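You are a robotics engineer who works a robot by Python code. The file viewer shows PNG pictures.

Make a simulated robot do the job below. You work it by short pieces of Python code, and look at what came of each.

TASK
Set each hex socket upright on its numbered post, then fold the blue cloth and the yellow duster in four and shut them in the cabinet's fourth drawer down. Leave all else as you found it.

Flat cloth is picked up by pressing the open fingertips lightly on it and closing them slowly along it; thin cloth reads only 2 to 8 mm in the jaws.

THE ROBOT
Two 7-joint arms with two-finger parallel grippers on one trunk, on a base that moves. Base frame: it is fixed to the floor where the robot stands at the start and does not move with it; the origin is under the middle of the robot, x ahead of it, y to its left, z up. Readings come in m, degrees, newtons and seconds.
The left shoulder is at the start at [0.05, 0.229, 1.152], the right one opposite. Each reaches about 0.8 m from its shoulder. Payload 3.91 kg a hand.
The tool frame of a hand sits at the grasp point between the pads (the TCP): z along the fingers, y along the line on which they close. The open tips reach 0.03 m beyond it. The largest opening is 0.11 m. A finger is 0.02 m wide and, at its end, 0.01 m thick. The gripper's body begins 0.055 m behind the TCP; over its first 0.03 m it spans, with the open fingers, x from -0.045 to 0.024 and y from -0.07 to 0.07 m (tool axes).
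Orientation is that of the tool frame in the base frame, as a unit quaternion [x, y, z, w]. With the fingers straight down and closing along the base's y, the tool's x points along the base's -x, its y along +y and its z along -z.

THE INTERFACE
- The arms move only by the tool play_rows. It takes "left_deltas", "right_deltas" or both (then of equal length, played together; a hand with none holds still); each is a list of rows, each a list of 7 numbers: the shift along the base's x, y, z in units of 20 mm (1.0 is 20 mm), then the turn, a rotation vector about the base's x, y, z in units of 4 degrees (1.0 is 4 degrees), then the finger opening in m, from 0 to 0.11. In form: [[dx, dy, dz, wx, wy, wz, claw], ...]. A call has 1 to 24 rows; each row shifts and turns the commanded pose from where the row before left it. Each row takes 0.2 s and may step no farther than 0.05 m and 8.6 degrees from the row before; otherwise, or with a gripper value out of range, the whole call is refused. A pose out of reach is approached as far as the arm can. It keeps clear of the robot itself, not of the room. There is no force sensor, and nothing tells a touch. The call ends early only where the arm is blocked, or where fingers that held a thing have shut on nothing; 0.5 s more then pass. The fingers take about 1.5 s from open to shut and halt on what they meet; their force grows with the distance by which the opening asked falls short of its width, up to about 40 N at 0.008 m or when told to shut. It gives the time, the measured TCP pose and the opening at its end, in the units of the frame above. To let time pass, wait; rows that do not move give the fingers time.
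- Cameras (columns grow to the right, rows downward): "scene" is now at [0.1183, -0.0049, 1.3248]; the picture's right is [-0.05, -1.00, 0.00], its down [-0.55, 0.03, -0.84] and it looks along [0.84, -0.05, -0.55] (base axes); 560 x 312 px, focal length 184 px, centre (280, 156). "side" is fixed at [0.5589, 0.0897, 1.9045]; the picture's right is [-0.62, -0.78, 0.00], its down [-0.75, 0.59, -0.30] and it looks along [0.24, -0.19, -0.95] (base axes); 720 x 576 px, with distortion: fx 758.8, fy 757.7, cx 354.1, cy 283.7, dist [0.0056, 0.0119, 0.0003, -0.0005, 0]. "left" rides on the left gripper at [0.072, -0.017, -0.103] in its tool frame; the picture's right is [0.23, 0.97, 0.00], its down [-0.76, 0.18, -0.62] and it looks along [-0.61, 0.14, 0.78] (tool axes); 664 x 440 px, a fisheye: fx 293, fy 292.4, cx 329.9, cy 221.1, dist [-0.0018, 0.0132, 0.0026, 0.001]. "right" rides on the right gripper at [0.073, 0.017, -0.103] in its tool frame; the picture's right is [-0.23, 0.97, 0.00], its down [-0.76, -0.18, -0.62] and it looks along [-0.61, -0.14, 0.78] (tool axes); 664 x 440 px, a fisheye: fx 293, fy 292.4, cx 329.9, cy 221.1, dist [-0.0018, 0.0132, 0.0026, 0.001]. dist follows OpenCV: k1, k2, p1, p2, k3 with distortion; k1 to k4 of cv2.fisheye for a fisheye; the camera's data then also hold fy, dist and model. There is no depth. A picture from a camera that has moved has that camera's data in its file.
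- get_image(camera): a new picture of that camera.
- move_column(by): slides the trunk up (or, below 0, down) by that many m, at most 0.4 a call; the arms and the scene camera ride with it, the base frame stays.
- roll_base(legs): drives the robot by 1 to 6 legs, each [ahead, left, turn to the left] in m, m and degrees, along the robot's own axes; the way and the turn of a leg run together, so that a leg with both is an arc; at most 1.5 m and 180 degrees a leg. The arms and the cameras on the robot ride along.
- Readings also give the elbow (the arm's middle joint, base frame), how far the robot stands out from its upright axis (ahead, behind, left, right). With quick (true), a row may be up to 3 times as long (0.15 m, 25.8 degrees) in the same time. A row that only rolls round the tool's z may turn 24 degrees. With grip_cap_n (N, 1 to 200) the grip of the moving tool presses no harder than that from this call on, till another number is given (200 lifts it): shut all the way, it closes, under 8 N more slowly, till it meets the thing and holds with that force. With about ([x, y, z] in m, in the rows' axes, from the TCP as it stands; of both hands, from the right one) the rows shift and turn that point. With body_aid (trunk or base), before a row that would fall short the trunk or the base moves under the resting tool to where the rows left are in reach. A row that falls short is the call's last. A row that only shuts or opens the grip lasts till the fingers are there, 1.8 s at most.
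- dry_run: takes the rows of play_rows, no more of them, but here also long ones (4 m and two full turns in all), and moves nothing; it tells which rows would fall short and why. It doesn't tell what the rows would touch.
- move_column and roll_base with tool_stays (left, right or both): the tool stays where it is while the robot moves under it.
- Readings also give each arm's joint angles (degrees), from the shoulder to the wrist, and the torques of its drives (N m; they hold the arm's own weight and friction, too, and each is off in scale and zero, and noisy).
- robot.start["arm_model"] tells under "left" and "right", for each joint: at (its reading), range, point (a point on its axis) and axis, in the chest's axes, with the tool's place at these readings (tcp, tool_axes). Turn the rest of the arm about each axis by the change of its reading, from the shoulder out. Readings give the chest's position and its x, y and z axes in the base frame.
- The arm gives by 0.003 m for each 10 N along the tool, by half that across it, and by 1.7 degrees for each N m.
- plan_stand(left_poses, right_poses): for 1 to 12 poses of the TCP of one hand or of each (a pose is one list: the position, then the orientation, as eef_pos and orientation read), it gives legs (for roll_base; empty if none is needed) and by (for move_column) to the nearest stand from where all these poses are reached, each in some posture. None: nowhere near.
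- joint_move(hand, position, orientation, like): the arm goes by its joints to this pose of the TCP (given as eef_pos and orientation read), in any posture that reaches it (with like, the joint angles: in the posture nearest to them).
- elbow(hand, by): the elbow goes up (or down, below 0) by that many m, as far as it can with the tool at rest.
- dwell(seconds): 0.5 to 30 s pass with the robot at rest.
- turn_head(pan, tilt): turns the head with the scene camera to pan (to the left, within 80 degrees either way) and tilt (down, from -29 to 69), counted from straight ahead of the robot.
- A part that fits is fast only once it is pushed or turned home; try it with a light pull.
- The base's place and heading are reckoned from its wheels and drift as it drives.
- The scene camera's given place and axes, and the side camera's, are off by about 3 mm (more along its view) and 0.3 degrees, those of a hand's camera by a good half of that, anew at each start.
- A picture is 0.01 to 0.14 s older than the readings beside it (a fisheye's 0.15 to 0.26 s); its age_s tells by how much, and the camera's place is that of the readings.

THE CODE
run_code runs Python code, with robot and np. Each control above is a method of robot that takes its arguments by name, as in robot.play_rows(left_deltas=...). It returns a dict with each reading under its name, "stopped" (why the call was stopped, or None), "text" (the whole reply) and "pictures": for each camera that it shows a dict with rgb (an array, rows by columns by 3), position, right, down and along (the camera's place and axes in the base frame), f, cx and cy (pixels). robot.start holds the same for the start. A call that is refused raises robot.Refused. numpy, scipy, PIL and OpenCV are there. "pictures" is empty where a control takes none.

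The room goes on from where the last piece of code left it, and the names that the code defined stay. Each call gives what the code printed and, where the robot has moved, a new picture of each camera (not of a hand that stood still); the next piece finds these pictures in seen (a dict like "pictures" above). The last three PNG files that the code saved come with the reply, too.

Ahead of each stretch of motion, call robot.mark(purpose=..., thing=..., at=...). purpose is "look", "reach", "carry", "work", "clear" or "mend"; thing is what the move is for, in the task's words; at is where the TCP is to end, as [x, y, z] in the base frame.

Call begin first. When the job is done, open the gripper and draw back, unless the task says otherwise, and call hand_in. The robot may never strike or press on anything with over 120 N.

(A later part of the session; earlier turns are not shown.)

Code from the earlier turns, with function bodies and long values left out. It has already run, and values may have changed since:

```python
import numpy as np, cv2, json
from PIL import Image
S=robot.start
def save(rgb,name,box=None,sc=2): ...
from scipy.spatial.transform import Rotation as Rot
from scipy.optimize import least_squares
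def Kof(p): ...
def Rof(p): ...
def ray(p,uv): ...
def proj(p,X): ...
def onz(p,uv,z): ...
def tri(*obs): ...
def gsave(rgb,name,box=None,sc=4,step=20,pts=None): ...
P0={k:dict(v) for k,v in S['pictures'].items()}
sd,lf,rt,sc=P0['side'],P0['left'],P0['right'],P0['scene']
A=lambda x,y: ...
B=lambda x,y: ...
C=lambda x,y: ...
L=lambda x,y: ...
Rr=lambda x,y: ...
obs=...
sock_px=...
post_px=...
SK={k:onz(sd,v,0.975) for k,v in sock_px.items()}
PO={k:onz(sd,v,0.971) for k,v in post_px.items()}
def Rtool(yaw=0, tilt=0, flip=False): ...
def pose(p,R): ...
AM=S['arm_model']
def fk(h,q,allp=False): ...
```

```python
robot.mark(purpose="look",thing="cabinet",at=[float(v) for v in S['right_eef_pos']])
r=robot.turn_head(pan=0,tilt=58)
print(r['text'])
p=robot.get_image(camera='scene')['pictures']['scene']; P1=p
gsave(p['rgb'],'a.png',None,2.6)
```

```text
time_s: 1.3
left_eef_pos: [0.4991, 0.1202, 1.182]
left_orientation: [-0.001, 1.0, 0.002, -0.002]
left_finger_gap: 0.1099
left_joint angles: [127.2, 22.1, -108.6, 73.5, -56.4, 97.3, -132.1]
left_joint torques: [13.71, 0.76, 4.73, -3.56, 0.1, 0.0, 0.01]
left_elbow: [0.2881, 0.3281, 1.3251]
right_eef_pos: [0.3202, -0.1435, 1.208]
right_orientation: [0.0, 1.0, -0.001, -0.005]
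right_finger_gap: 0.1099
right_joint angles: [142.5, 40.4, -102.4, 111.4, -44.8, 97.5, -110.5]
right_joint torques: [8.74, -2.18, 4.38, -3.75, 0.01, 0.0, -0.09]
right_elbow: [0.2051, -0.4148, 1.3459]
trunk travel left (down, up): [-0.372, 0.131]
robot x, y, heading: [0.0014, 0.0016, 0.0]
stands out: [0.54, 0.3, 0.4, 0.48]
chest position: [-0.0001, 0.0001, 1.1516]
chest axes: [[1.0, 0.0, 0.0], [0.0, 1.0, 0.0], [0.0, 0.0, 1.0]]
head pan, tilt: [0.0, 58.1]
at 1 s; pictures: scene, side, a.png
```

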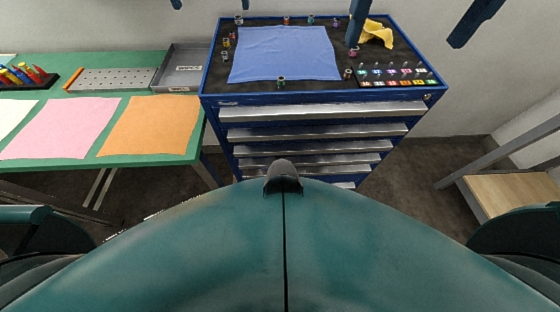

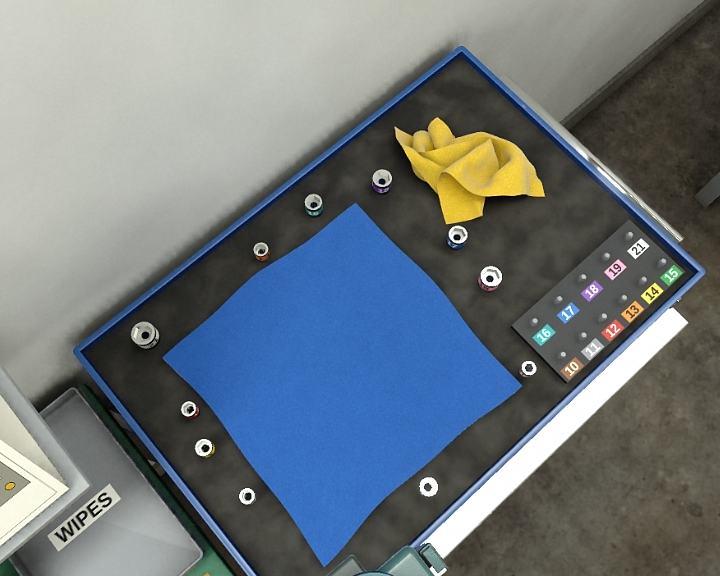

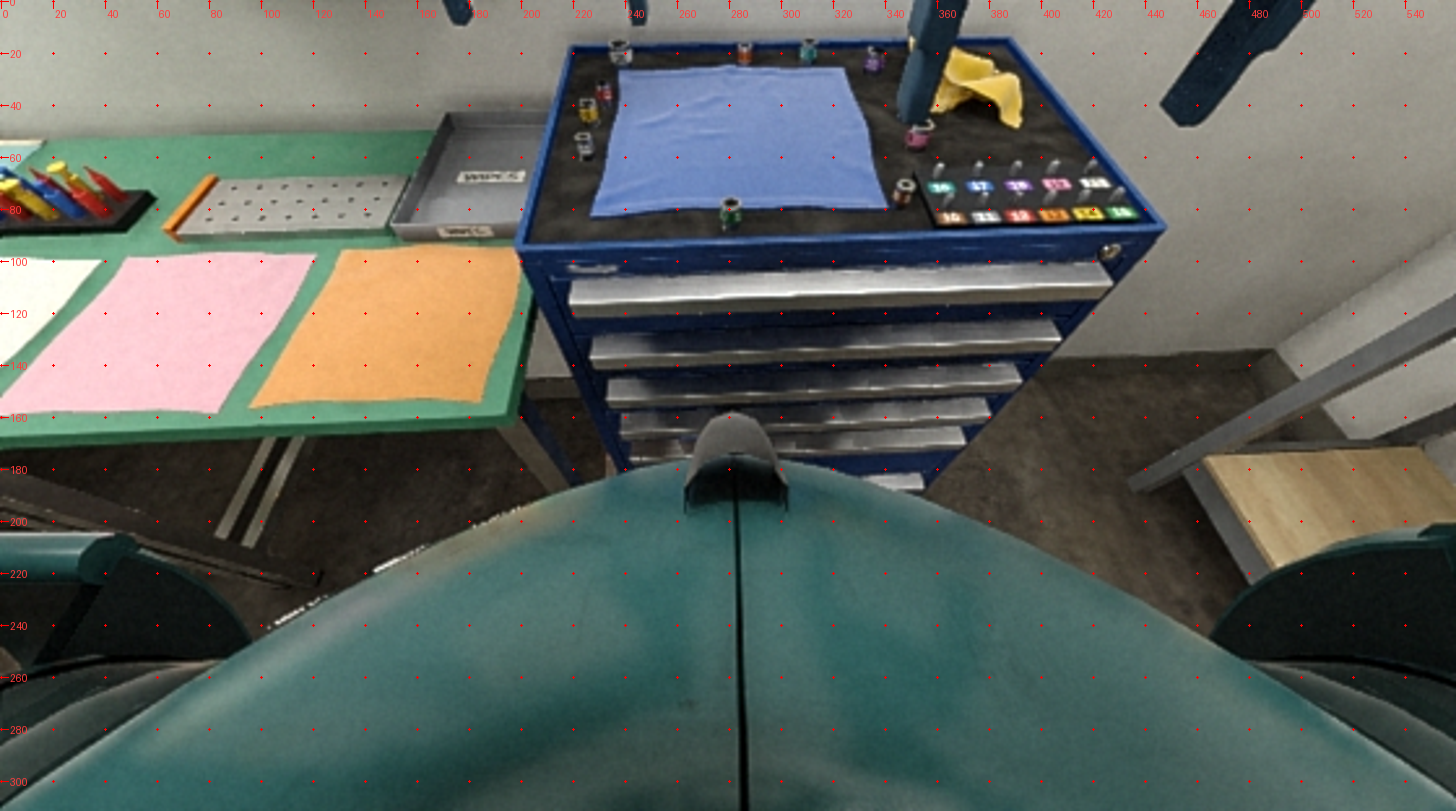

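```python
print(P1['position'],P1['along'])
print('bench corner',tri((rt,Rr(1243,78)),(P1,(514/2.6-.5,412/2.6-.5)),(lf,(435,15))))
print('bench right leg foot',onz(P1,(1133/2.6,487/2.6),0))
for y in (-0.6,-0.4,-0.3,-0.2,-0.1,0.0):
  out=[]
  for x in (0.76,0.78,0.80,0.82,0.85):
    r=robot.plan_stand(right_poses=[pose([x,y-0.229,0.99],Rtool())],left_poses=[pose([x,y+0.229,0.99],Rtool())]); out.append((x,r['legs']))
  print(y,out)
for ks in ([21,13,16,18,12,14,11],[21],[21,18]):
    r=robot.plan_stand(right_poses=[pose(SK[k]+[0,0,0.015],Rtool(40)) for k in ks]+[pose(PO[k]+[0,0,0.02],Rtool(0)) for k in (10,21,15)])
    print(ks,r['legs'],r['by'])
```

```text
[ 0.0982 -0.0001  1.2898] [ 0.529  -0.0002 -0.8486]
bench corner (array([0.3647, 0.2382, 0.8467]), array([0.0053, 0.0059, 0.0045]))
bench right leg foot [ 0.6263 -1.1636  0.    ]
-0.6 [(0.76, [[0.225, -0.6, 0.0]]), (0.78, [[0.3, -0.75, 0.0]]), (0.8, [[0.3, -0.75, 0.0]]), (0.82, [[0.375, -0.75, 0.0]]), (0.85, [[0.375, -0.75, 0.0]])]
-0.4 [(0.76, [[0.375, -0.75, 0.0]]), (0.78, [[0.525, -0.825, 0.0]]), (0.8, [[0.525, -0.825, 0.0]]), (0.82, [[0.525, -0.825, 0.0]]), (0.85, [[0.6, -0.825, 0.0]])]
-0.3 [(0.76, [[0.15, -0.3, 0.0]]), (0.78, [[0.675, -0.825, 0.0], [0.0, 0.0, 30.0]]), (0.8, [[0.675, -0.825, 0.0], [0.0, 0.0, 30.0]]), (0.82, [[0.675, -0.825, 0.0], [0.0, 0.0, 30.0]]), (0.85, None)]
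-0.2 [(0.76, [[0.15, -0.15, 0.0]]), (0.78, None), (0.8, None), (0.82, None), (0.85, None)]
-0.1 [(0.76, [[0.15, -0.075, 0.0]]), (0.78, None), (0.8, None), (0.82, None), (0.85, None)]
0.0 [(0.76, [[0.15, -0.075, 0.0]]), (0.78, None), (0.8, None), (0.82, None), (0.85, None)]
[21, 13, 16, 18, 12, 14, 11] [[0.15, -0.075, 0.0], [0.0, 0.0, 90.0]] 0.0
[21] [[0.15, -0.075, 0.0], [0.0, 0.0, 90.0]] 0.0
[21, 18] [[0.15, -0.075, 0.0], [0.0, 0.0, 90.0]] 0.0
at 1 s; pictures: scene, side
```

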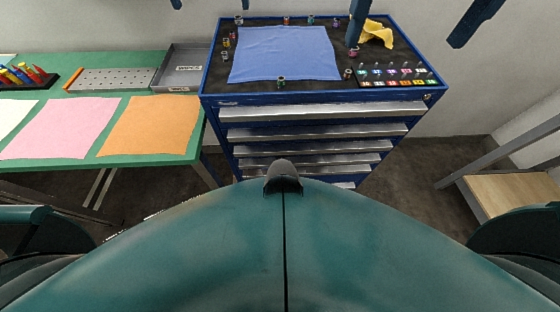

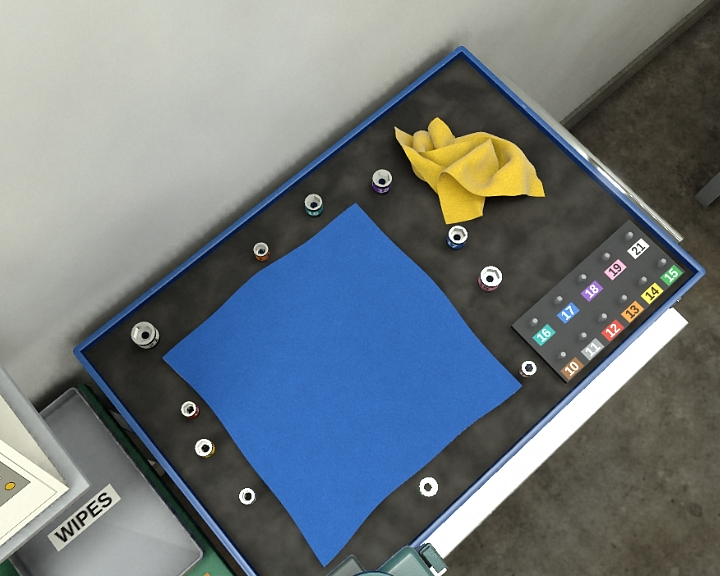

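```python
def rotm(a,t):
    a=np.asarray(a,float); K=np.array([[0,-a[2],a[1]],[a[2],0,-a[0]],[-a[1],a[0],0]]); return np.eye(3)+np.sin(t)*K+(1-np.cos(t))*K@K
MM={h:dict(ax=[np.array(a)/np.linalg.norm(a) for a in AM[h]['axis']],pt=[np.array(a) for a in AM[h]['point']],at=np.array(AM[h]['at']),T=Rot.from_matrix(np.array(AM[h]['tool_axes']).T).as_matrix(),tcp=np.array(AM[h]['tcp']),rg=np.array(AM[h]['range'])) for h in AM}
def fk(h,q,allp=False):
    m=MM[h]; R=np.eye(3); t=np.zeros(3); pts=[]; axs=[]
    for i in range(7):
        a=m['ax'][i]; p=m['pt'][i]
        pts.append(R@p+t); axs.append(R@a)
        Ri=rotm(a,np.radians(q[i]-m['at'][i])); t=R@(p-Ri@p)+t; R=R@Ri
    if allp: return R@m['tcp']+t,R@m['T'],np.array(pts),np.array(axs)
    return R@m['tcp']+t,R@m['T']
def ik(h,p,R,q0,n=60,mid=0.0):
    q=np.array(q0,float); rg=MM[h]['rg']
    for i in range(n):
        pp,RR,pts,axs=fk(h,q,True)
        e=np.r_[p-pp,0.3*Rot.from_matrix(R@RR.T).as_rotvec()]
        J=np.r_[np.cross(axs,pp-pts).T,0.3*axs.T]
        free=np.ones(7)
        for rep in range(2):
            Jf=J*free; Ji=Jf.T@np.linalg.inv(Jf@Jf.T+1e-4*np.eye(6)); dq=Ji@e
            if mid:
                u=(q-rg.mean(1))/(np.ptp(rg,axis=1)/2); g=-mid*u**7*free; dq+=(np.eye(7)-Ji@Jf)@g
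            qn=q+np.degrees(dq); bad=(qn<rg[:,0])|(qn>rg[:,1])
            if not bad.any(): break
            free[bad]=0
        dq=np.degrees(dq); dq*=min(1,15/max(1e-9,abs(dq).max())); q=np.clip(q+dq,rg[:,0],rg[:,1])
        if np.linalg.norm(e)<1e-4 and (not mid or i>25): break
    pp,RR,pts,_=fk(h,q,True)
    return q,np.linalg.norm(p-pp)+0.3*Rot.from_matrix(R@RR.T).magnitude(),pts
def tochest(p,R,st,z=1.1516):
    Rb=Rot.from_euler('z',st[2],degrees=True).as_matrix(); return Rb.T@(np.array(p)-[st[0],st[1],z]),Rb.T@R
G=0.022
def test(h,st,tg,yaw,tilt,z=1.1516):
    R=Rtool(yaw,tilt,True); p=np.array([tg[0],tg[1],0.97])-G*R[:,2]
    pc,Rc=tochest(p,R,st,z); q0=MM[h]['at'].copy(); q0[6]+=180
    q,e,pts=ik(h,pc,Rc,q0,mid=0.3); rg=MM[h]['rg']
    return round(e*1000),round(np.minimum(q-rg[:,0],rg[:,1]-q).min()),q.round(),pts[3].round(2)
st=(0.2,-0.16,0)
for k,yaw in ((21,5),(12,5),(14,5),(11,5),(13,-8),(16,-15),(15,-10)): print('L sock',k,test('left',st,SK[k],yaw,30))
for k in (21,12,14,11,13,16,15):
    for yaw in (-50,-87): print('L post',k,yaw,test('left',st,PO[k],yaw,30))
for k,yaw in ((18,10),(17,3),(19,3),(10,3),(15,45),(16,22)): print('R sock',k,test('right',st,SK[k],yaw,30))
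for k in (18,17,19,10,15): print('R post',k,test('right',st,PO[k],3,30))
```

```text
L sock 21 (0, 49, array([ 94.,  36., -98.,  57., -99.,  60.,  30.]), array([0.31, 0.39, 0.02]))
L sock 12 (0, 48, array([  97.,   57.,  -99.,   94., -108.,   65.,   47.]), array([0.23, 0.48, 0.02]))
L sock 14 (0, 38, array([  98.,   66.,  -99.,  106., -110.,   67.,   50.]), array([0.19, 0.5 , 0.02]))
L sock 11 (0, 20, array([  99.,   77., -100.,  124., -113.,   71.,   57.]), array([0.14, 0.53, 0.01]))
L sock 13 (0, 42, array([ 94.,  19., -99.,  57., -99.,  60.,  34.]), array([0.35, 0.31, 0.02]))
L sock 16 (0, 27, array([ 93.,   4., -97.,  41., -95.,  60.,  25.]), array([0.36, 0.23, 0.01]))
L sock 15 (376, 11, array([ 122.,    7., -136.,   74.,  -49.,   67.,   36.]), array([0.32, 0.26, 0.15]))
L post 21 -50 (0, 6, array([  96.,  -17.,  -96.,   75., -104.,   63.,   48.]), array([0.34, 0.12, 0.03]))
L post 21 -87 (0, 9, array([ 92., -14., -92.,  67., -84.,  59.,  -7.]), array([0.35, 0.14, 0.01]))
L post 12 -50 (0, 23, array([ 107.,   -0., -103.,  108., -106.,   58.,   67.]), array([0.35, 0.21, 0.09]))
L post 12 -87 (0, 30, array([ 97.,   7., -96., 102., -89.,  53.,   9.]), array([0.36, 0.25, 0.04]))
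L post 14 -50 (0, 10, array([ 102.,  -13.,  -98.,   92., -106.,   62.,   62.]), array([0.34, 0.14, 0.06]))
L post 14 -87 (0, 16, array([ 95.,  -7., -95.,  87., -88.,  55.,   7.]), array([0.35, 0.17, 0.03]))
L post 11 -50 (0, 29, array([ 108.,    6., -104.,  115., -107.,   57.,   68.]), array([0.35, 0.24, 0.09]))
L post 11 -87 (0, 35, array([ 97.,  14., -97., 109., -89.,  53.,   9.]), array([0.35, 0.28, 0.04]))
L post 13 -50 (0, 16, array([ 105.,   -7., -101.,  101., -105.,   60.,   65.]), array([0.35, 0.17, 0.07]))
L post 13 -87 (0, 23, array([ 97.,   0., -96.,  95., -88.,  54.,   9.]), array([0.36, 0.21, 0.03]))
L post 16 -50 (0, 32, array([ 104.,   15., -103.,  112., -106.,   57.,   55.]), array([0.35, 0.29, 0.07]))
L post 16 -87 (0, 41, array([ 95.,  20., -95., 103., -84.,  56.,  -5.]), array([0.35, 0.32, 0.02]))
L post 15 -50 (0, 4, array([  98.,  -19.,  -96.,   82., -107.,   65.,   58.]), array([0.33, 0.11, 0.04]))
L post 15 -87 (0, 9, array([ 93., -14., -93.,  78., -88.,  57.,   5.]), array([0.35, 0.14, 0.02]))
R sock 18 (0, 35, array([  95.,   12., -100.,   59., -101.,   62.,   41.]), array([ 0.36, -0.27,  0.02]))
R sock 17 (0, 43, array([ 101.,   28., -104.,   99., -111.,   69.,   74.]), array([ 0.33, -0.36,  0.05]))
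R sock 19 (0, 29, array([ 104.,   31., -106.,  115., -113.,   73.,   86.]), array([ 0.32, -0.37,  0.06]))
R sock 10 (0, 12, array([ 113.,   19., -109.,  132., -110.,   78.,  113.]), array([ 0.33, -0.31,  0.11]))
R sock 15 (0, 20, array([ 109.,   -3., -103.,  112., -108.,   61.,   78.]), array([ 0.34, -0.2 ,  0.1 ]))
R sock 16 (1, 9, array([ 90., -14., -90.,  17., -95.,  61.,   9.]), array([ 0.35, -0.14,  0.  ]))
R post 18 (0, 8, array([ 103.,   54., -103.,  136., -117.,   78.,   83.]), array([ 0.24, -0.47,  0.04]))
R post 17 (0, 10, array([ 105.,   44., -106.,  134., -116.,   78.,   92.]), array([ 0.28, -0.43,  0.06]))
R post 19 (0, 7, array([ 101.,   65., -101.,  137., -117.,   76.,   73.]), array([ 0.2 , -0.5 ,  0.02]))
R post 10 (0, 4, array([ 111.,   30., -108.,  140., -113.,   80.,  111.]), array([ 0.31, -0.37,  0.1 ]))
R post 15 (191, 33, array([ 102.,   67., -100.,  111.,  -93.,   75.,   41.]), array([ 0.19, -0.51,  0.03]))
at 1 s; pictures: none, as the robot has not moved
```

```python
def pic(cam,n=1):
    ps=[robot.get_image(camera=cam)['pictures'][cam] for i in range(n)]
    p=dict(ps[-1]); p['rgb']=np.mean([q['rgb'].astype(np.float32) for q in ps],0).round().astype(np.uint8); return p
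SIDE0=pic('side',6)
R0=np.diag([-1.,1,-1])
def Rt(yaw,tilt,roll):
    return rotm([0,0,1],np.radians(yaw))@rotm([0,1,0],np.radians(-tilt))@R0@rotm([0,0,1],np.radians(roll))
ST={'last':dict(S)}
ANG={'left':np.array([0,0,0.]),'right':np.array([0,0,0.])}
GRIP={'left':0.11,'right':0.11}
def upd(r):
    for k,v in r.items():
        if k!='pictures': ST['last'][k]=v
    return r
def cur(h):
    l=ST['last']; return np.array(l[h+'_eef_pos'],float),Rot.from_quat(l[h+'_orientation']).as_matrix()
def dense(h,wps,vmax,wmax,blend):
    # wps: list of (pos, angles or None, grip or None[, speed factor]); corners are rounded
    p0,Rc=cur(h); X=[np.r_[p0,ANG[h],GRIP[h],1.0]]
    for w in wps:
        X.append(np.r_[w[0] if w[0] is not None else X[-1][:3], w[1] if w[1] is not None else X[-1][3:6], w[2] if w[2] is not None else X[-1][6], w[3] if len(w)>3 else 1.0])
    X=np.array(X); D=[];F=[]
    Ls=[max(np.linalg.norm(X[i+1,:3]-X[i,:3]),1e-6) for i in range(len(X)-1)]
    a=X[0]
    for i in range(1,len(X)):
        if i<len(X)-1 and blend>0:
            b=X[i]+(X[i-1]-X[i])*min(0.5,blend/Ls[i-1]); c=X[i]+(X[i+1]-X[i])*min(0.5,blend/Ls[i])
        else: b=c=X[i]
        for t in np.linspace(0,1,40,endpoint=False): D.append(a+(b-a)*t);F.append(X[i,7])
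        if b is not c:
            for t in np.linspace(0,1,20,endpoint=False): D.append((1-t)**2*b+2*t*(1-t)*X[i]+t*t*c);F.append(X[i,7]*(1-t)+t*X[min(i+1,len(X)-1),7])
        a=c
    D.append(X[-1]); D=np.array(D)
    Rs=Rot.from_matrix(np.array([Rt(*d[3:6]) for d in D]))
    da=np.degrees((Rs[1:]*Rs[:-1].inv()).magnitude()); dp=np.linalg.norm(np.diff(D[:,:3],axis=0),axis=1)
    ds=np.maximum(np.maximum(dp/(vmax*np.array(F)),da/wmax),abs(np.diff(D[:,6]))/0.02)+1e-9
    return D,np.r_[0,np.cumsum(ds)]
def ease(n,ramp=2):
    v=np.minimum(1,np.minimum((np.arange(n)+1)/(ramp+1),(n-np.arange(n))/(ramp+1))); return np.cumsum(v)/v.sum(),v.sum()
def mkrows(plans,vmax=0.042,wmax=8.0,blend=0.03,nmin=1,ramp=2):
    DS={h:dense(h,w,vmax,wmax,blend) for h,w in plans.items()}
    tot=max(s[-1] for D,s in DS.values()); n=nmin
    while ease(n,ramp)[1]<tot: n+=1
    u=ease(n,ramp)[0]; out={}; fin={}
    for h,(D,s) in DS.items():
        Y=np.array([np.interp(u*s[-1],s,D[:,j]) for j in range(7)]).T
        p,R=cur(h); E=Rot.from_matrix(R@Rt(*ANG[h]).T).as_rotvec(); rows=[]
        for y,uu in zip(Y,u):
            Rn=Rot.from_rotvec(E*(1-uu)).as_matrix()@Rt(*y[3:6])
            rows.append([float(v) for v in np.r_[(y[:3]-p)/0.02,np.degrees(Rot.from_matrix(Rn@R.T).as_rotvec())/4,np.clip(y[6],0,0.11)]]); p,R=y[:3],Rn
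        out[h]=rows; fin[h]=Y[-1]
    return out,fin
def brief(r,hs=('left','right')):
    print('t',r.get('time_s'),'stopped:',r['stopped'])
    for h in hs: print(' ',h,np.array(r[h+'_eef_pos']),'gap',r[h+'_finger_gap'],'q',np.array(r[h+'_joint angles']).round(),'tau',np.array(r[h+'_joint torques']).round(2))
def dry(plans,**k):
    rows,fin=mkrows(plans,**k); n=len(list(rows.values())[0])
    if n>24:
        g=-(-n//24); nr={}
        for h,rw in rows.items():
            o=[]
            for i in range(0,n,g):
                ch=np.array(rw[i:i+g]); Rr_=Rot.identity()
                for c in ch: Rr_=Rot.from_rotvec(np.radians(c[3:6]*4))*Rr_
                o.append([float(v) for v in np.r_[ch[:,:3].sum(0),np.degrees(Rr_.as_rotvec())/4,ch[-1,6]]])
            nr[h]=o
        rows=nr
    r=robot.dry_run(**{h+'_deltas':v for h,v in rows.items()}); print(n,'rows;',r['text']); return r
def go(plans,tail=None,extra={},quiet=False,**k):
    rows,fin=mkrows(plans,**k)
    if tail:
        for h in rows:
            tl=tail[h] if isinstance(tail,dict) else tail
            for g in tl: rows[h].append([0.]*6+[float(g)]); fin[h][6]=g
    n=len(list(rows.values())[0]); m=-(-n//24); sz=-(-n//m)
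    for i in range(0,n,sz):
        r=upd(robot.play_rows(**{h+'_deltas':v[i:i+sz] for h,v in rows.items()},**extra))
        if r['stopped']: break
    for h in rows:
        ANG[h]=fin[h][3:6].copy(); GRIP[h]=fin[h][6]
        p,R=cur(h); print(h,n,'rows; off mm',((p-fin[h][:3])*1000).round(1),'deg',np.degrees(Rot.from_matrix(R@Rt(*ANG[h]).T).as_rotvec()).round(2))
    if not quiet or r['stopped']: brief(r,list(rows))
    if r['stopped']: print(r['text'])
    return r
def mark(purpose,thing,at): robot.mark(purpose=purpose,thing=thing,at=[round(float(v),4) for v in at])
def tcp_for(pt,ang,g=G): return np.array(pt,float)-g*Rt(*ang)[:,2]
aR=(28,30,180); aL=(-30,30,-180)
h15=tcp_for([SK[15][0],SK[15][1],1.02],aR)
hL=tcp_for([SK[11][0]-0.2,SK[11][1]+0.16,1.05],aL)
plan={'right':[(h15+[-0.02,-0.02,0.06],(28,26,165),0.05),(h15,aR,0.05)],'left':[(hL,aL,0.045)]}
dry(plan)
```

```text
22 rows; every row is in reach
at 1 s; pictures: scene, side
```

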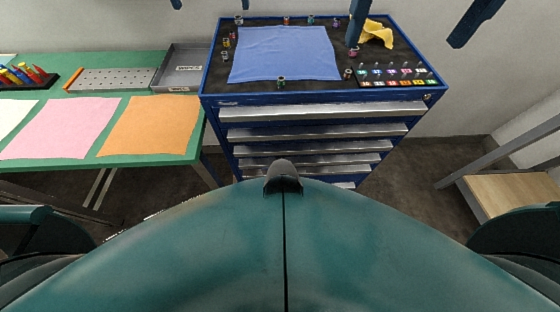

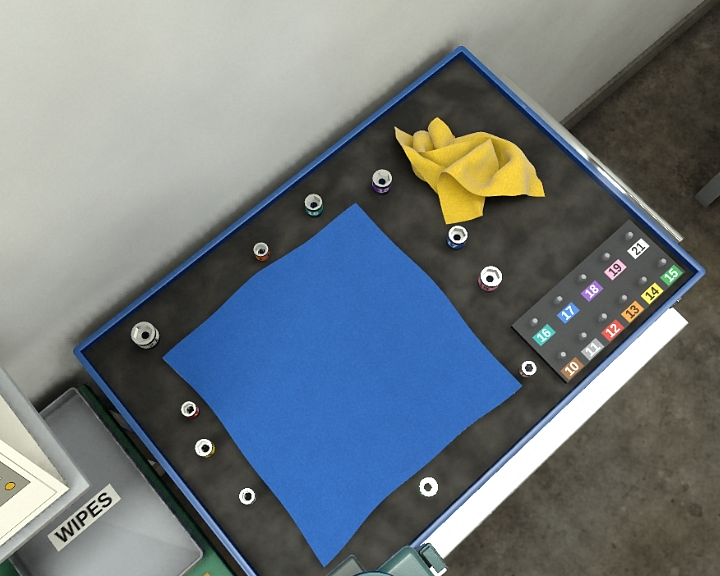

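```python
mark("reach","hex socket 15",h15)
r=go(plan)
print(r['stands out'],r['left_elbow'],r['right_elbow'],r['chest position'])
R1=pic('right',2); L1=pic('left',2)
gsave(R1['rgb'],'a.png',None,2.2,step=40,pts=[proj(R1,SK[15]),proj(R1,SK[10])]+[proj(R1,v) for v in PO.values()])
```

```text
right 22 rows; off mm [-0.7  0.7  0.4] deg [-0.03  0.26  0.04]
left 22 rows; off mm [-0.  -0.  -0.4] deg [-0. -0. -0.]
t 6.1 stopped: None
  right [ 0.528  -0.0108  1.0395] gap 0.0508 q [ 128.   14. -129.   97.  -77.   40.   49.] tau [13.93  1.98  4.86 -3.47 -0.29 -0.38 -0.11]
  left [0.454  0.3339 1.0687] gap 0.0451 q [ 135.   79. -124.  114.  -80.   66.    4.] tau [ 7.29 -6.22  6.13 -1.46 -0.04 -0.45  0.04]
[0.57, 0.3, 0.6, 0.35] [0.1131, 0.5301, 1.1989] [0.2981, -0.286, 1.3302] [-0.0002, 0.0002, 1.1521]
at 6 s; pictures: scene, right, left, side, a.png
```

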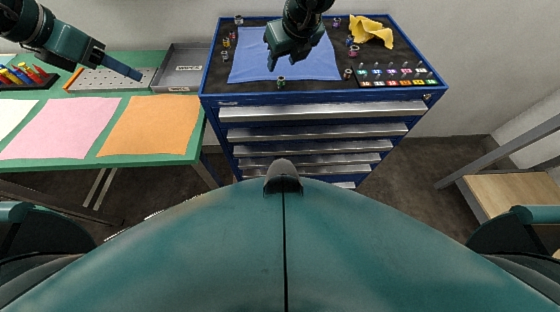

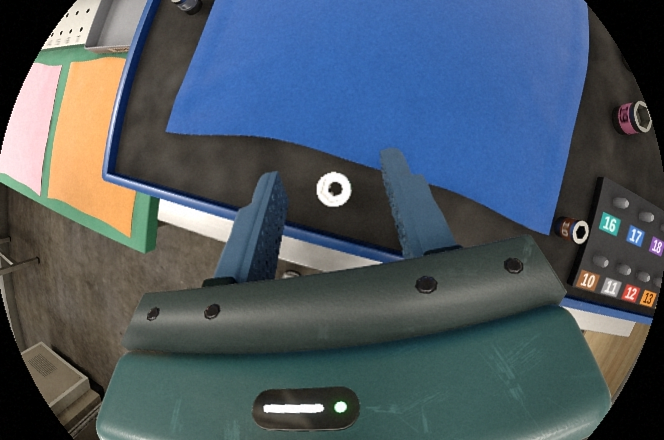

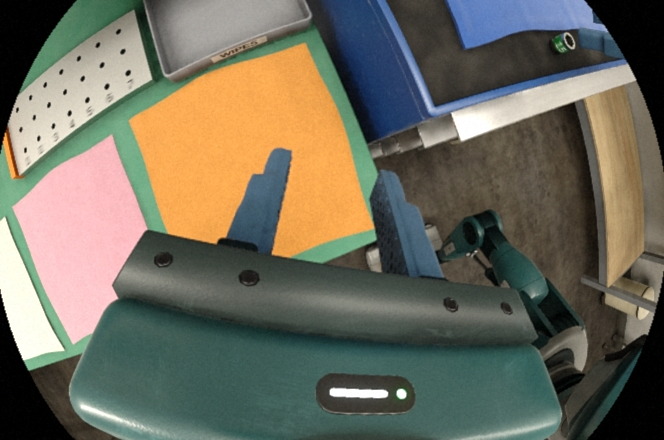

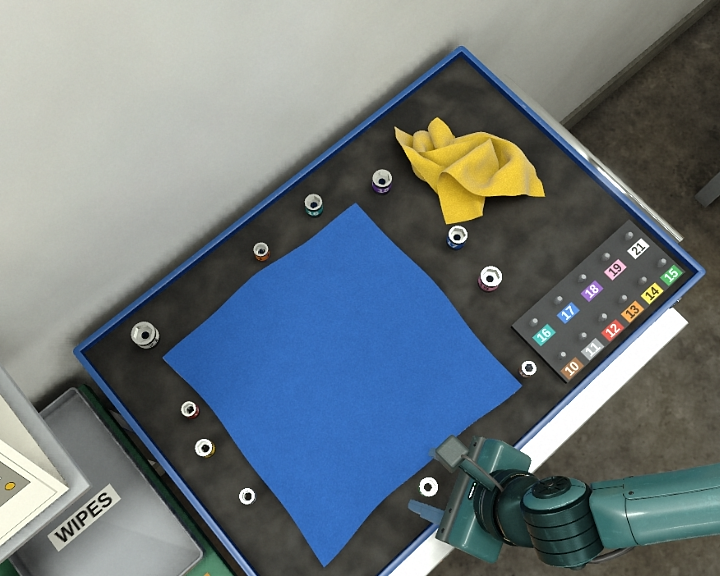

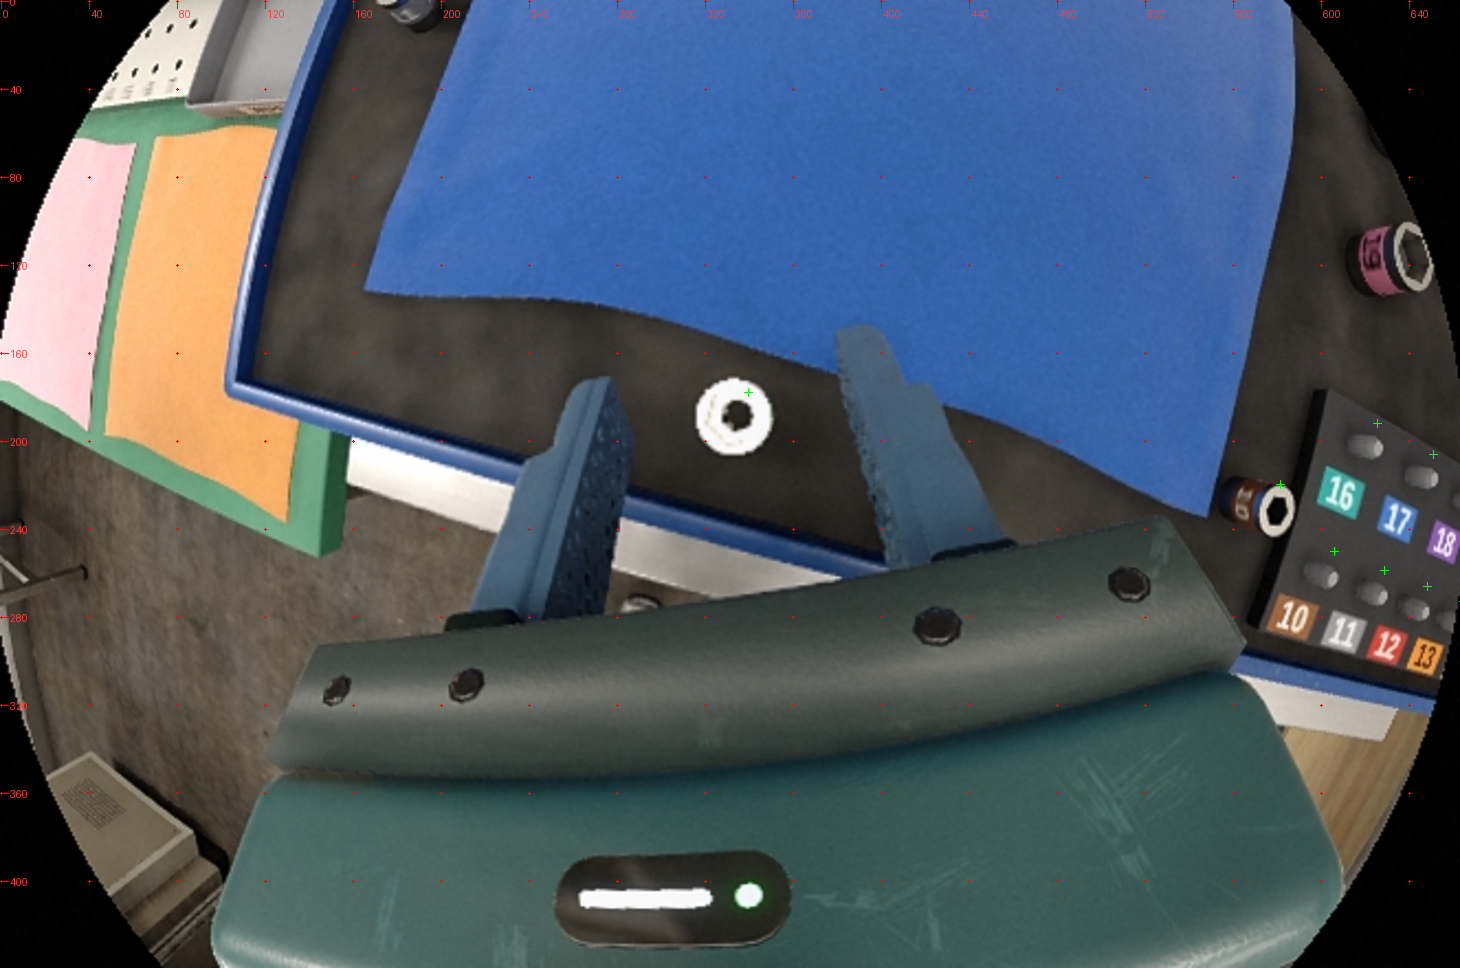

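```python
gsave(L1['rgb'],'a.png',(340,150,664,400),4,step=20)
gsave(R1['rgb'],'b.png',(520,80,664,330),5,step=20)
h='right'; p,R=cur(h)
tips=[p+R@[x,y,0.03] for x in (-0.01,0.01) for y in (-0.0354,-0.0254,0.0254,0.0354)]
gsave(R1['rgb'],'c.png',(220,130,450,270),6,step=20,pts=proj(R1,tips))
```

```text
at 6 s; pictures: a.png, b.png, c.png
```

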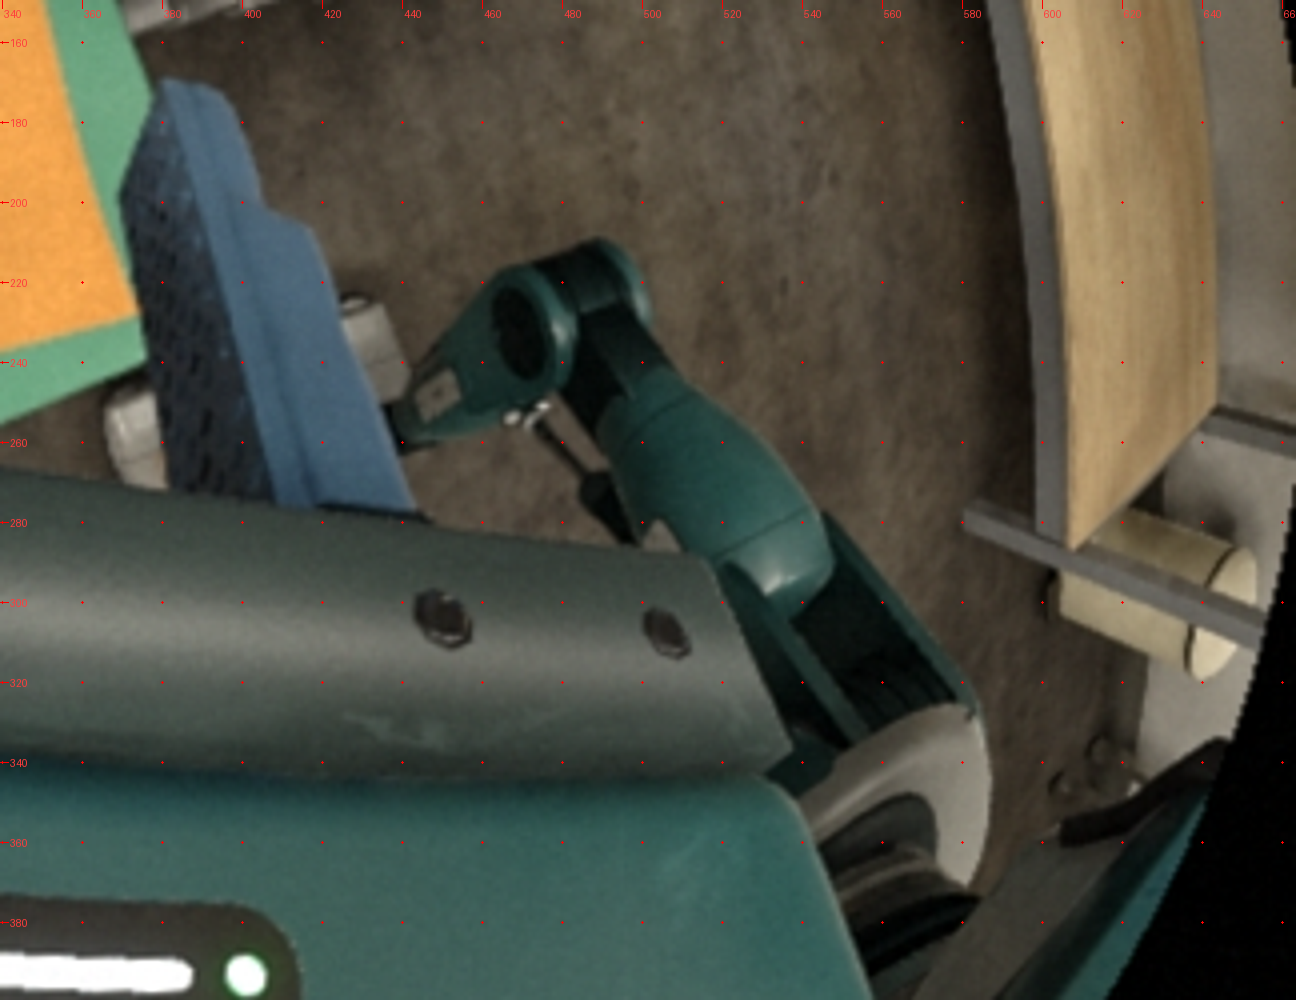

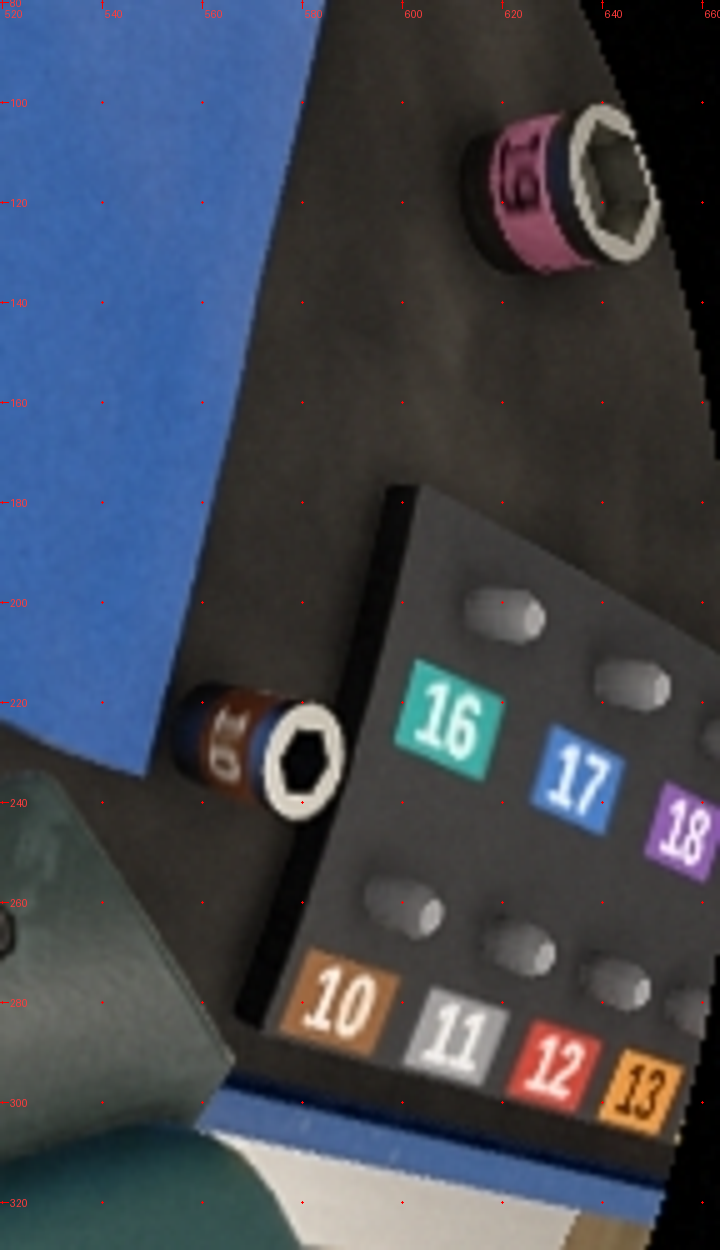

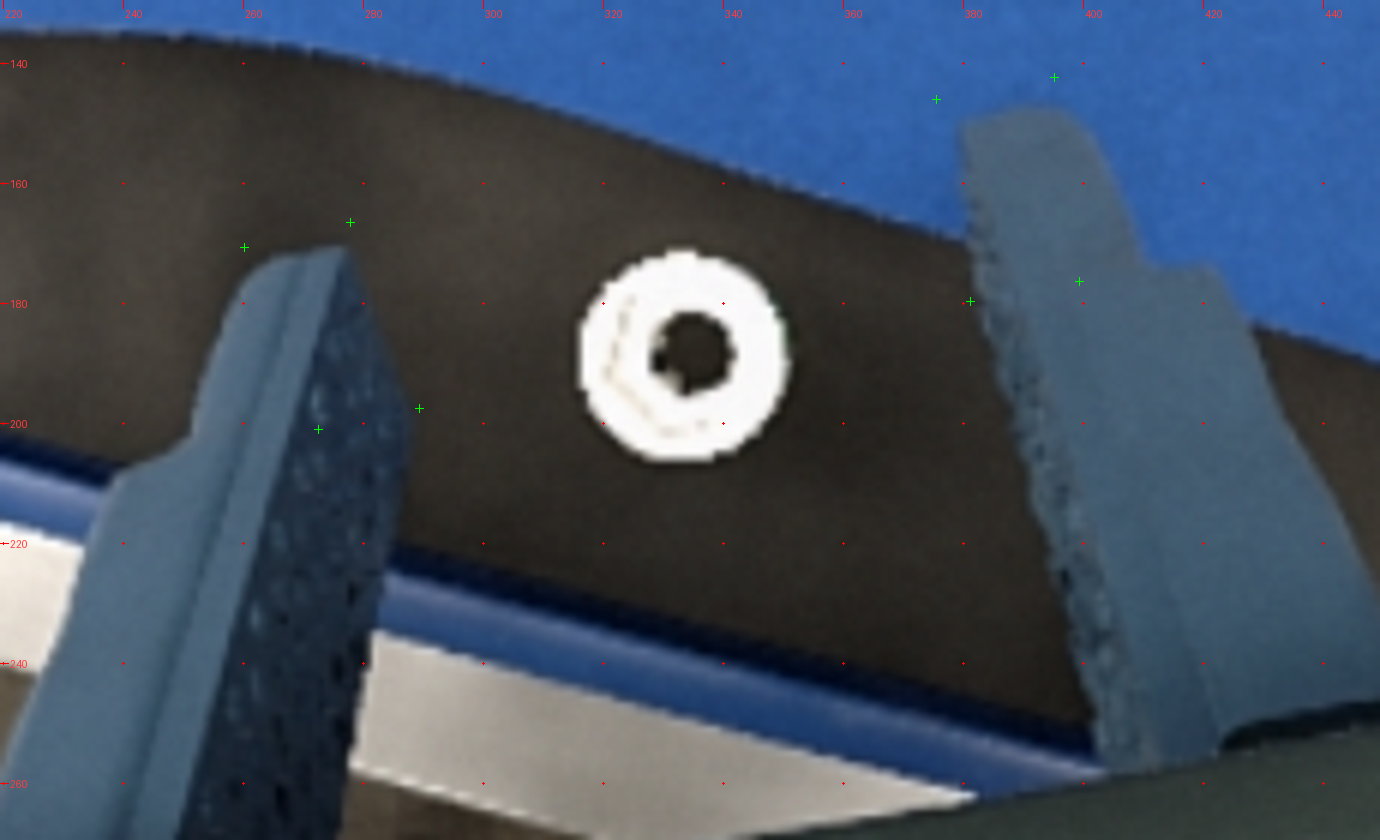

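```python
print('knee',tri((rt,(318,8)),(L1,(484,212))), 'wheels',onz(L1,(368,250),0.1),onz(L1,(430,224),0.1))
Db=lambda x,y:(520+x/5-.5,80+y/5-.5)
Dc=lambda x,y:(220+x/6-.5,130+y/6-.5)
Da=lambda x,y:(x/2.2-.5,y/2.2-.5)
lab_px={10:A(848,1113),11:A(930,1037),12:A(1010,962),13:A(1090,886),14:A(1168,812),15:A(1245,739),16:A(735,980),17:A(833,891),18:A(928,804),19:A(1021,718),21:A(1113,634)}
OB=[]
for k,v in sock_px.items(): OB.append(('sd','s%d'%k,v))
for k,v in post_px.items(): OB.append(('sd','p%d'%k,v))
for k,v in lab_px.items(): OB.append(('sd','l%d'%k,v))
OB+=[('sd','cFR',A(648,1183)),('sd','cFL',(324,566.5)),('sd','cBL',B(290,691)),('sd','cBR',B(966,150))]
OB+=[('lf',n,v) for n,v in dict(cFR=L(372,346),cFL=L(1204,430),s15=L(748,353),s10=L(316,390),s19=L(297,628),s17=L(329,740),s11=L(1182,745),l10=L(250,292),l11=L(191,295),l12=L(139,298),l13=L(92,301),l16=L(265,414),l17=L(199,411),l18=L(140,410),l19=L(88,409),p10=L(237,351),p16=L(256,469)).items()]
OB+=[('rt',n,v) for n,v in dict(cFR=Rr(537,657),cFL=Rr(1187,514),s15=Rr(918,582),s10=Rr(509,711),l10=Rr(391,649),l11=Rr(315,666),l12=Rr(243,682),l13=Rr(175,696),l16=Rr(419,733),l17=Rr(335,748),l18=Rr(254,763),p10=Rr(404,704)).items()]
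OB+=[('R1',n,v) for n,v in dict(cFR=Db(146,777),cFL=Da(364,291),s15=Dc(684,357),s10=Db(305,761),s19=Db(614,184),l10=Db(338,1002),l11=Db(455,1036),l12=Db(554,1066),l13=Db(641,1093),l16=Db(449,719),l17=Db(577,780),l18=Db(684,831),p10=Db(429,915),p11=Db(541,957),p12=Db(639,991),p16=Db(533,618),p17=Db(659,689)).items()]
CAMS={'sd':sd,'lf':lf,'rt':rt,'R1':R1}
def shifted(p,x):
    q=dict(p); Rm=Rot.from_rotvec(x[3:]).as_matrix(); q['position']=np.array(p['position'])+x[:3]
    for a in ('right','down','along'): q[a]=Rm@np.array(p[a])
    return q
def BA(OB,CAMS):
    names=sorted(set(o[1] for o in OB)); cn=list(CAMS); lev={'c':0,'l':1,'p':2,'s':3}
    z0=np.array([0.953,0.957,0.971,0.975]); xy0=np.array([onz(CAMS[[o for o in OB if o[1]==n][0][0]],[o for o in OB if o[1]==n][0][2],z0[lev[n[0]]])[:2] for n in names])
    def un(x):
        z=x[:4]; xy=x[4:4+2*len(names)].reshape(-1,2); c=x[4+2*len(names):].reshape(-1,6)
        return {n:np.r_[xy[i],z[lev[n[0]]]] for i,n in enumerate(names)},{k:c[i] for i,k in enumerate(cn)}
    def res(x):
        X,c=un(x); r=[]
        for k in cn:
            o=[a for a in OB if a[0]==k]; r+=list(((proj(shifted(CAMS[k],c[k]),[X[a[1]] for a in o])-[a[2] for a in o])/0.4).ravel())
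            r+=list(c[k][:3]/0.003)+list(c[k][3:]/np.radians(0.3))
        return np.array(r)
    s=least_squares(res,np.r_[z0,xy0.ravel(),np.zeros(6*len(cn))],loss='soft_l1',x_scale=0.001)
    X,c=un(s.x); print('levels cloth,label,post,socket',s.x[:4],'rms px',0.4*np.sqrt(np.mean(res(s.x)**2)))
    for k in cn: print(k,c[k][:3]*1000,np.degrees(c[k][3:]))
    return X,c
MAP,cc=BA(OB,CAMS)
for k in SK: print(k,MAP['s%d'%k],MAP['p%d'%k])
R1c=shifted(R1,cc['R1']); 
print('sock10 base z', [ (z,proj(R1c,np.r_[MAP['s10'][:2],z])) for z in (0.946,0.95,0.954)], Db(212,742))
print('D15',np.linalg.norm(onz(R1c,Dc(578,357),MAP['s15'][2])-onz(R1c,Dc(790,357),MAP['s15'][2])),'bore',np.linalg.norm(onz(R1c,Dc(650,352),0.955)-onz(R1c,Dc(736,352),0.955)))
print('post tip D',np.linalg.norm(onz(R1c,Db(533,602),0.971)-onz(R1c,Db(533,635),0.971)),'post D',np.linalg.norm(onz(R1c,Db(500,587),0.962)-onz(R1c,Db(500,643),0.962)))
```

```text
knee (array([ 0.1927, -0.1508,  0.4493]), array([0.0056, 0.0056])) wheels [0.1022 0.1751 0.1   ] [ 0.1119 -0.1075  0.1   ]
levels cloth,label,post,socket [0.9596 0.963  0.9765 0.9792] rms px 0.1778331587738944
sd [-0.2254 -0.0737 -0.7792] [ 0.0268  0.2039 -0.1856]
lf [-4.9462  0.3068  2.2197] [-0.1577 -0.1757 -0.1494]
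rt [ 0.4649 -0.7298  0.2972] [ 0.1247  0.009  -0.0291]
R1 [ 3.7003  0.4838 -1.4782] [-0.1734 -0.1777  0.3326]
10 [ 0.5658 -0.1938  0.9792] [ 0.5521 -0.2396  0.9765]
11 [0.6598 0.1679 0.9792] [ 0.5535 -0.2769  0.9765]
12 [0.7867 0.1631 0.9792] [ 0.5556 -0.3142  0.9765]
13 [ 0.8978 -0.0281  0.9792] [ 0.557  -0.3515  0.9765]
14 [0.7368 0.1754 0.9792] [ 0.5589 -0.3884  0.9765]
15 [ 0.5349 -0.0053  0.9792] [ 0.5608 -0.4258  0.9765]
16 [ 0.9082 -0.1221  0.9792] [ 0.6057 -0.2418  0.9765]
17 [ 0.7531 -0.2405  0.9792] [ 0.6075 -0.2859  0.9765]
18 [ 0.8774 -0.2149  0.9792] [ 0.6096 -0.3303  0.9765]
19 [ 0.6837 -0.2368  0.9792] [ 0.6121 -0.3743  0.9765]
21 [0.8993 0.1532 0.9792] [ 0.6141 -0.4185  0.9765]
sock10 base z [(0.946, array([556.4545, 224.4581])), (0.95, array([559.0803, 225.2576])), (0.954, array([561.7686, 226.0794]))] (561.9, 227.9)
D15 0.022446571346505375 bore 0.010278344304195353
post tip D 0.0057715848370582185 post D 0.010075804742741947
at 6 s; pictures: none, as the robot has not moved
```

```python
def intool(p,pos,R):
    q=dict(p); q['position']=R.T@(np.array(p['position'])-pos)
    for a in ('right','down','along'): q[a]=R.T@np.array(p[a])
    return q
CT={'right':intool(R1,*cur('right')),'left':intool(L1,*cur('left'))}
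for h in CT: print(h,CT[h]['position'],CT[h]['along'])
def sh(p,dy): return shifted(p,np.array([0,dy,0,0,0,0.]))
c=CT['right']
print('R +y tip',tri((sh(c,-0.1099/2),Rr(866,320)),(sh(c,-0.0508/2),Dc(960,122))))
print('R -y tip',tri((sh(c,0.1099/2),Rr(135,472)),(sh(c,0.0508/2),Dc(345,246))))
print('R -y tip far',tri((sh(c,0.1099/2),Rr(176,560)),(sh(c,0.0508/2),Dc(412,420))))
gsave(P0['right']['rgb'],'a.png',(170,120,500,250),4.5,step=20)
im1=Image.fromarray(P0['left']['rgb']).crop((170,120,500,250)); im2=Image.fromarray(L1['rgb']).crop((170,120,500,250))
gsave(P0['left']['rgb'],'b.png',(170,120,500,250),4.5,step=20)
gsave(L1['rgb'],'c.png',(170,120,500,250),4.5,step=20)
```

```text
right [ 0.0719  0.0166 -0.1034] [-0.6053 -0.1413  0.7833]
left [ 0.0718 -0.0156 -0.1027] [-0.6066  0.1405  0.7824]
R +y tip (array([0.0085, 0.0014, 0.0275]), array([0.0002, 0.0002]))
R -y tip (array([ 0.0072, -0.0014,  0.0303]), array([0.0005, 0.0005]))
R -y tip far (array([-0.0095, -0.0003,  0.0276]), array([0.0001, 0.0001]))
at 6 s; pictures: a.png, b.png, c.png
```

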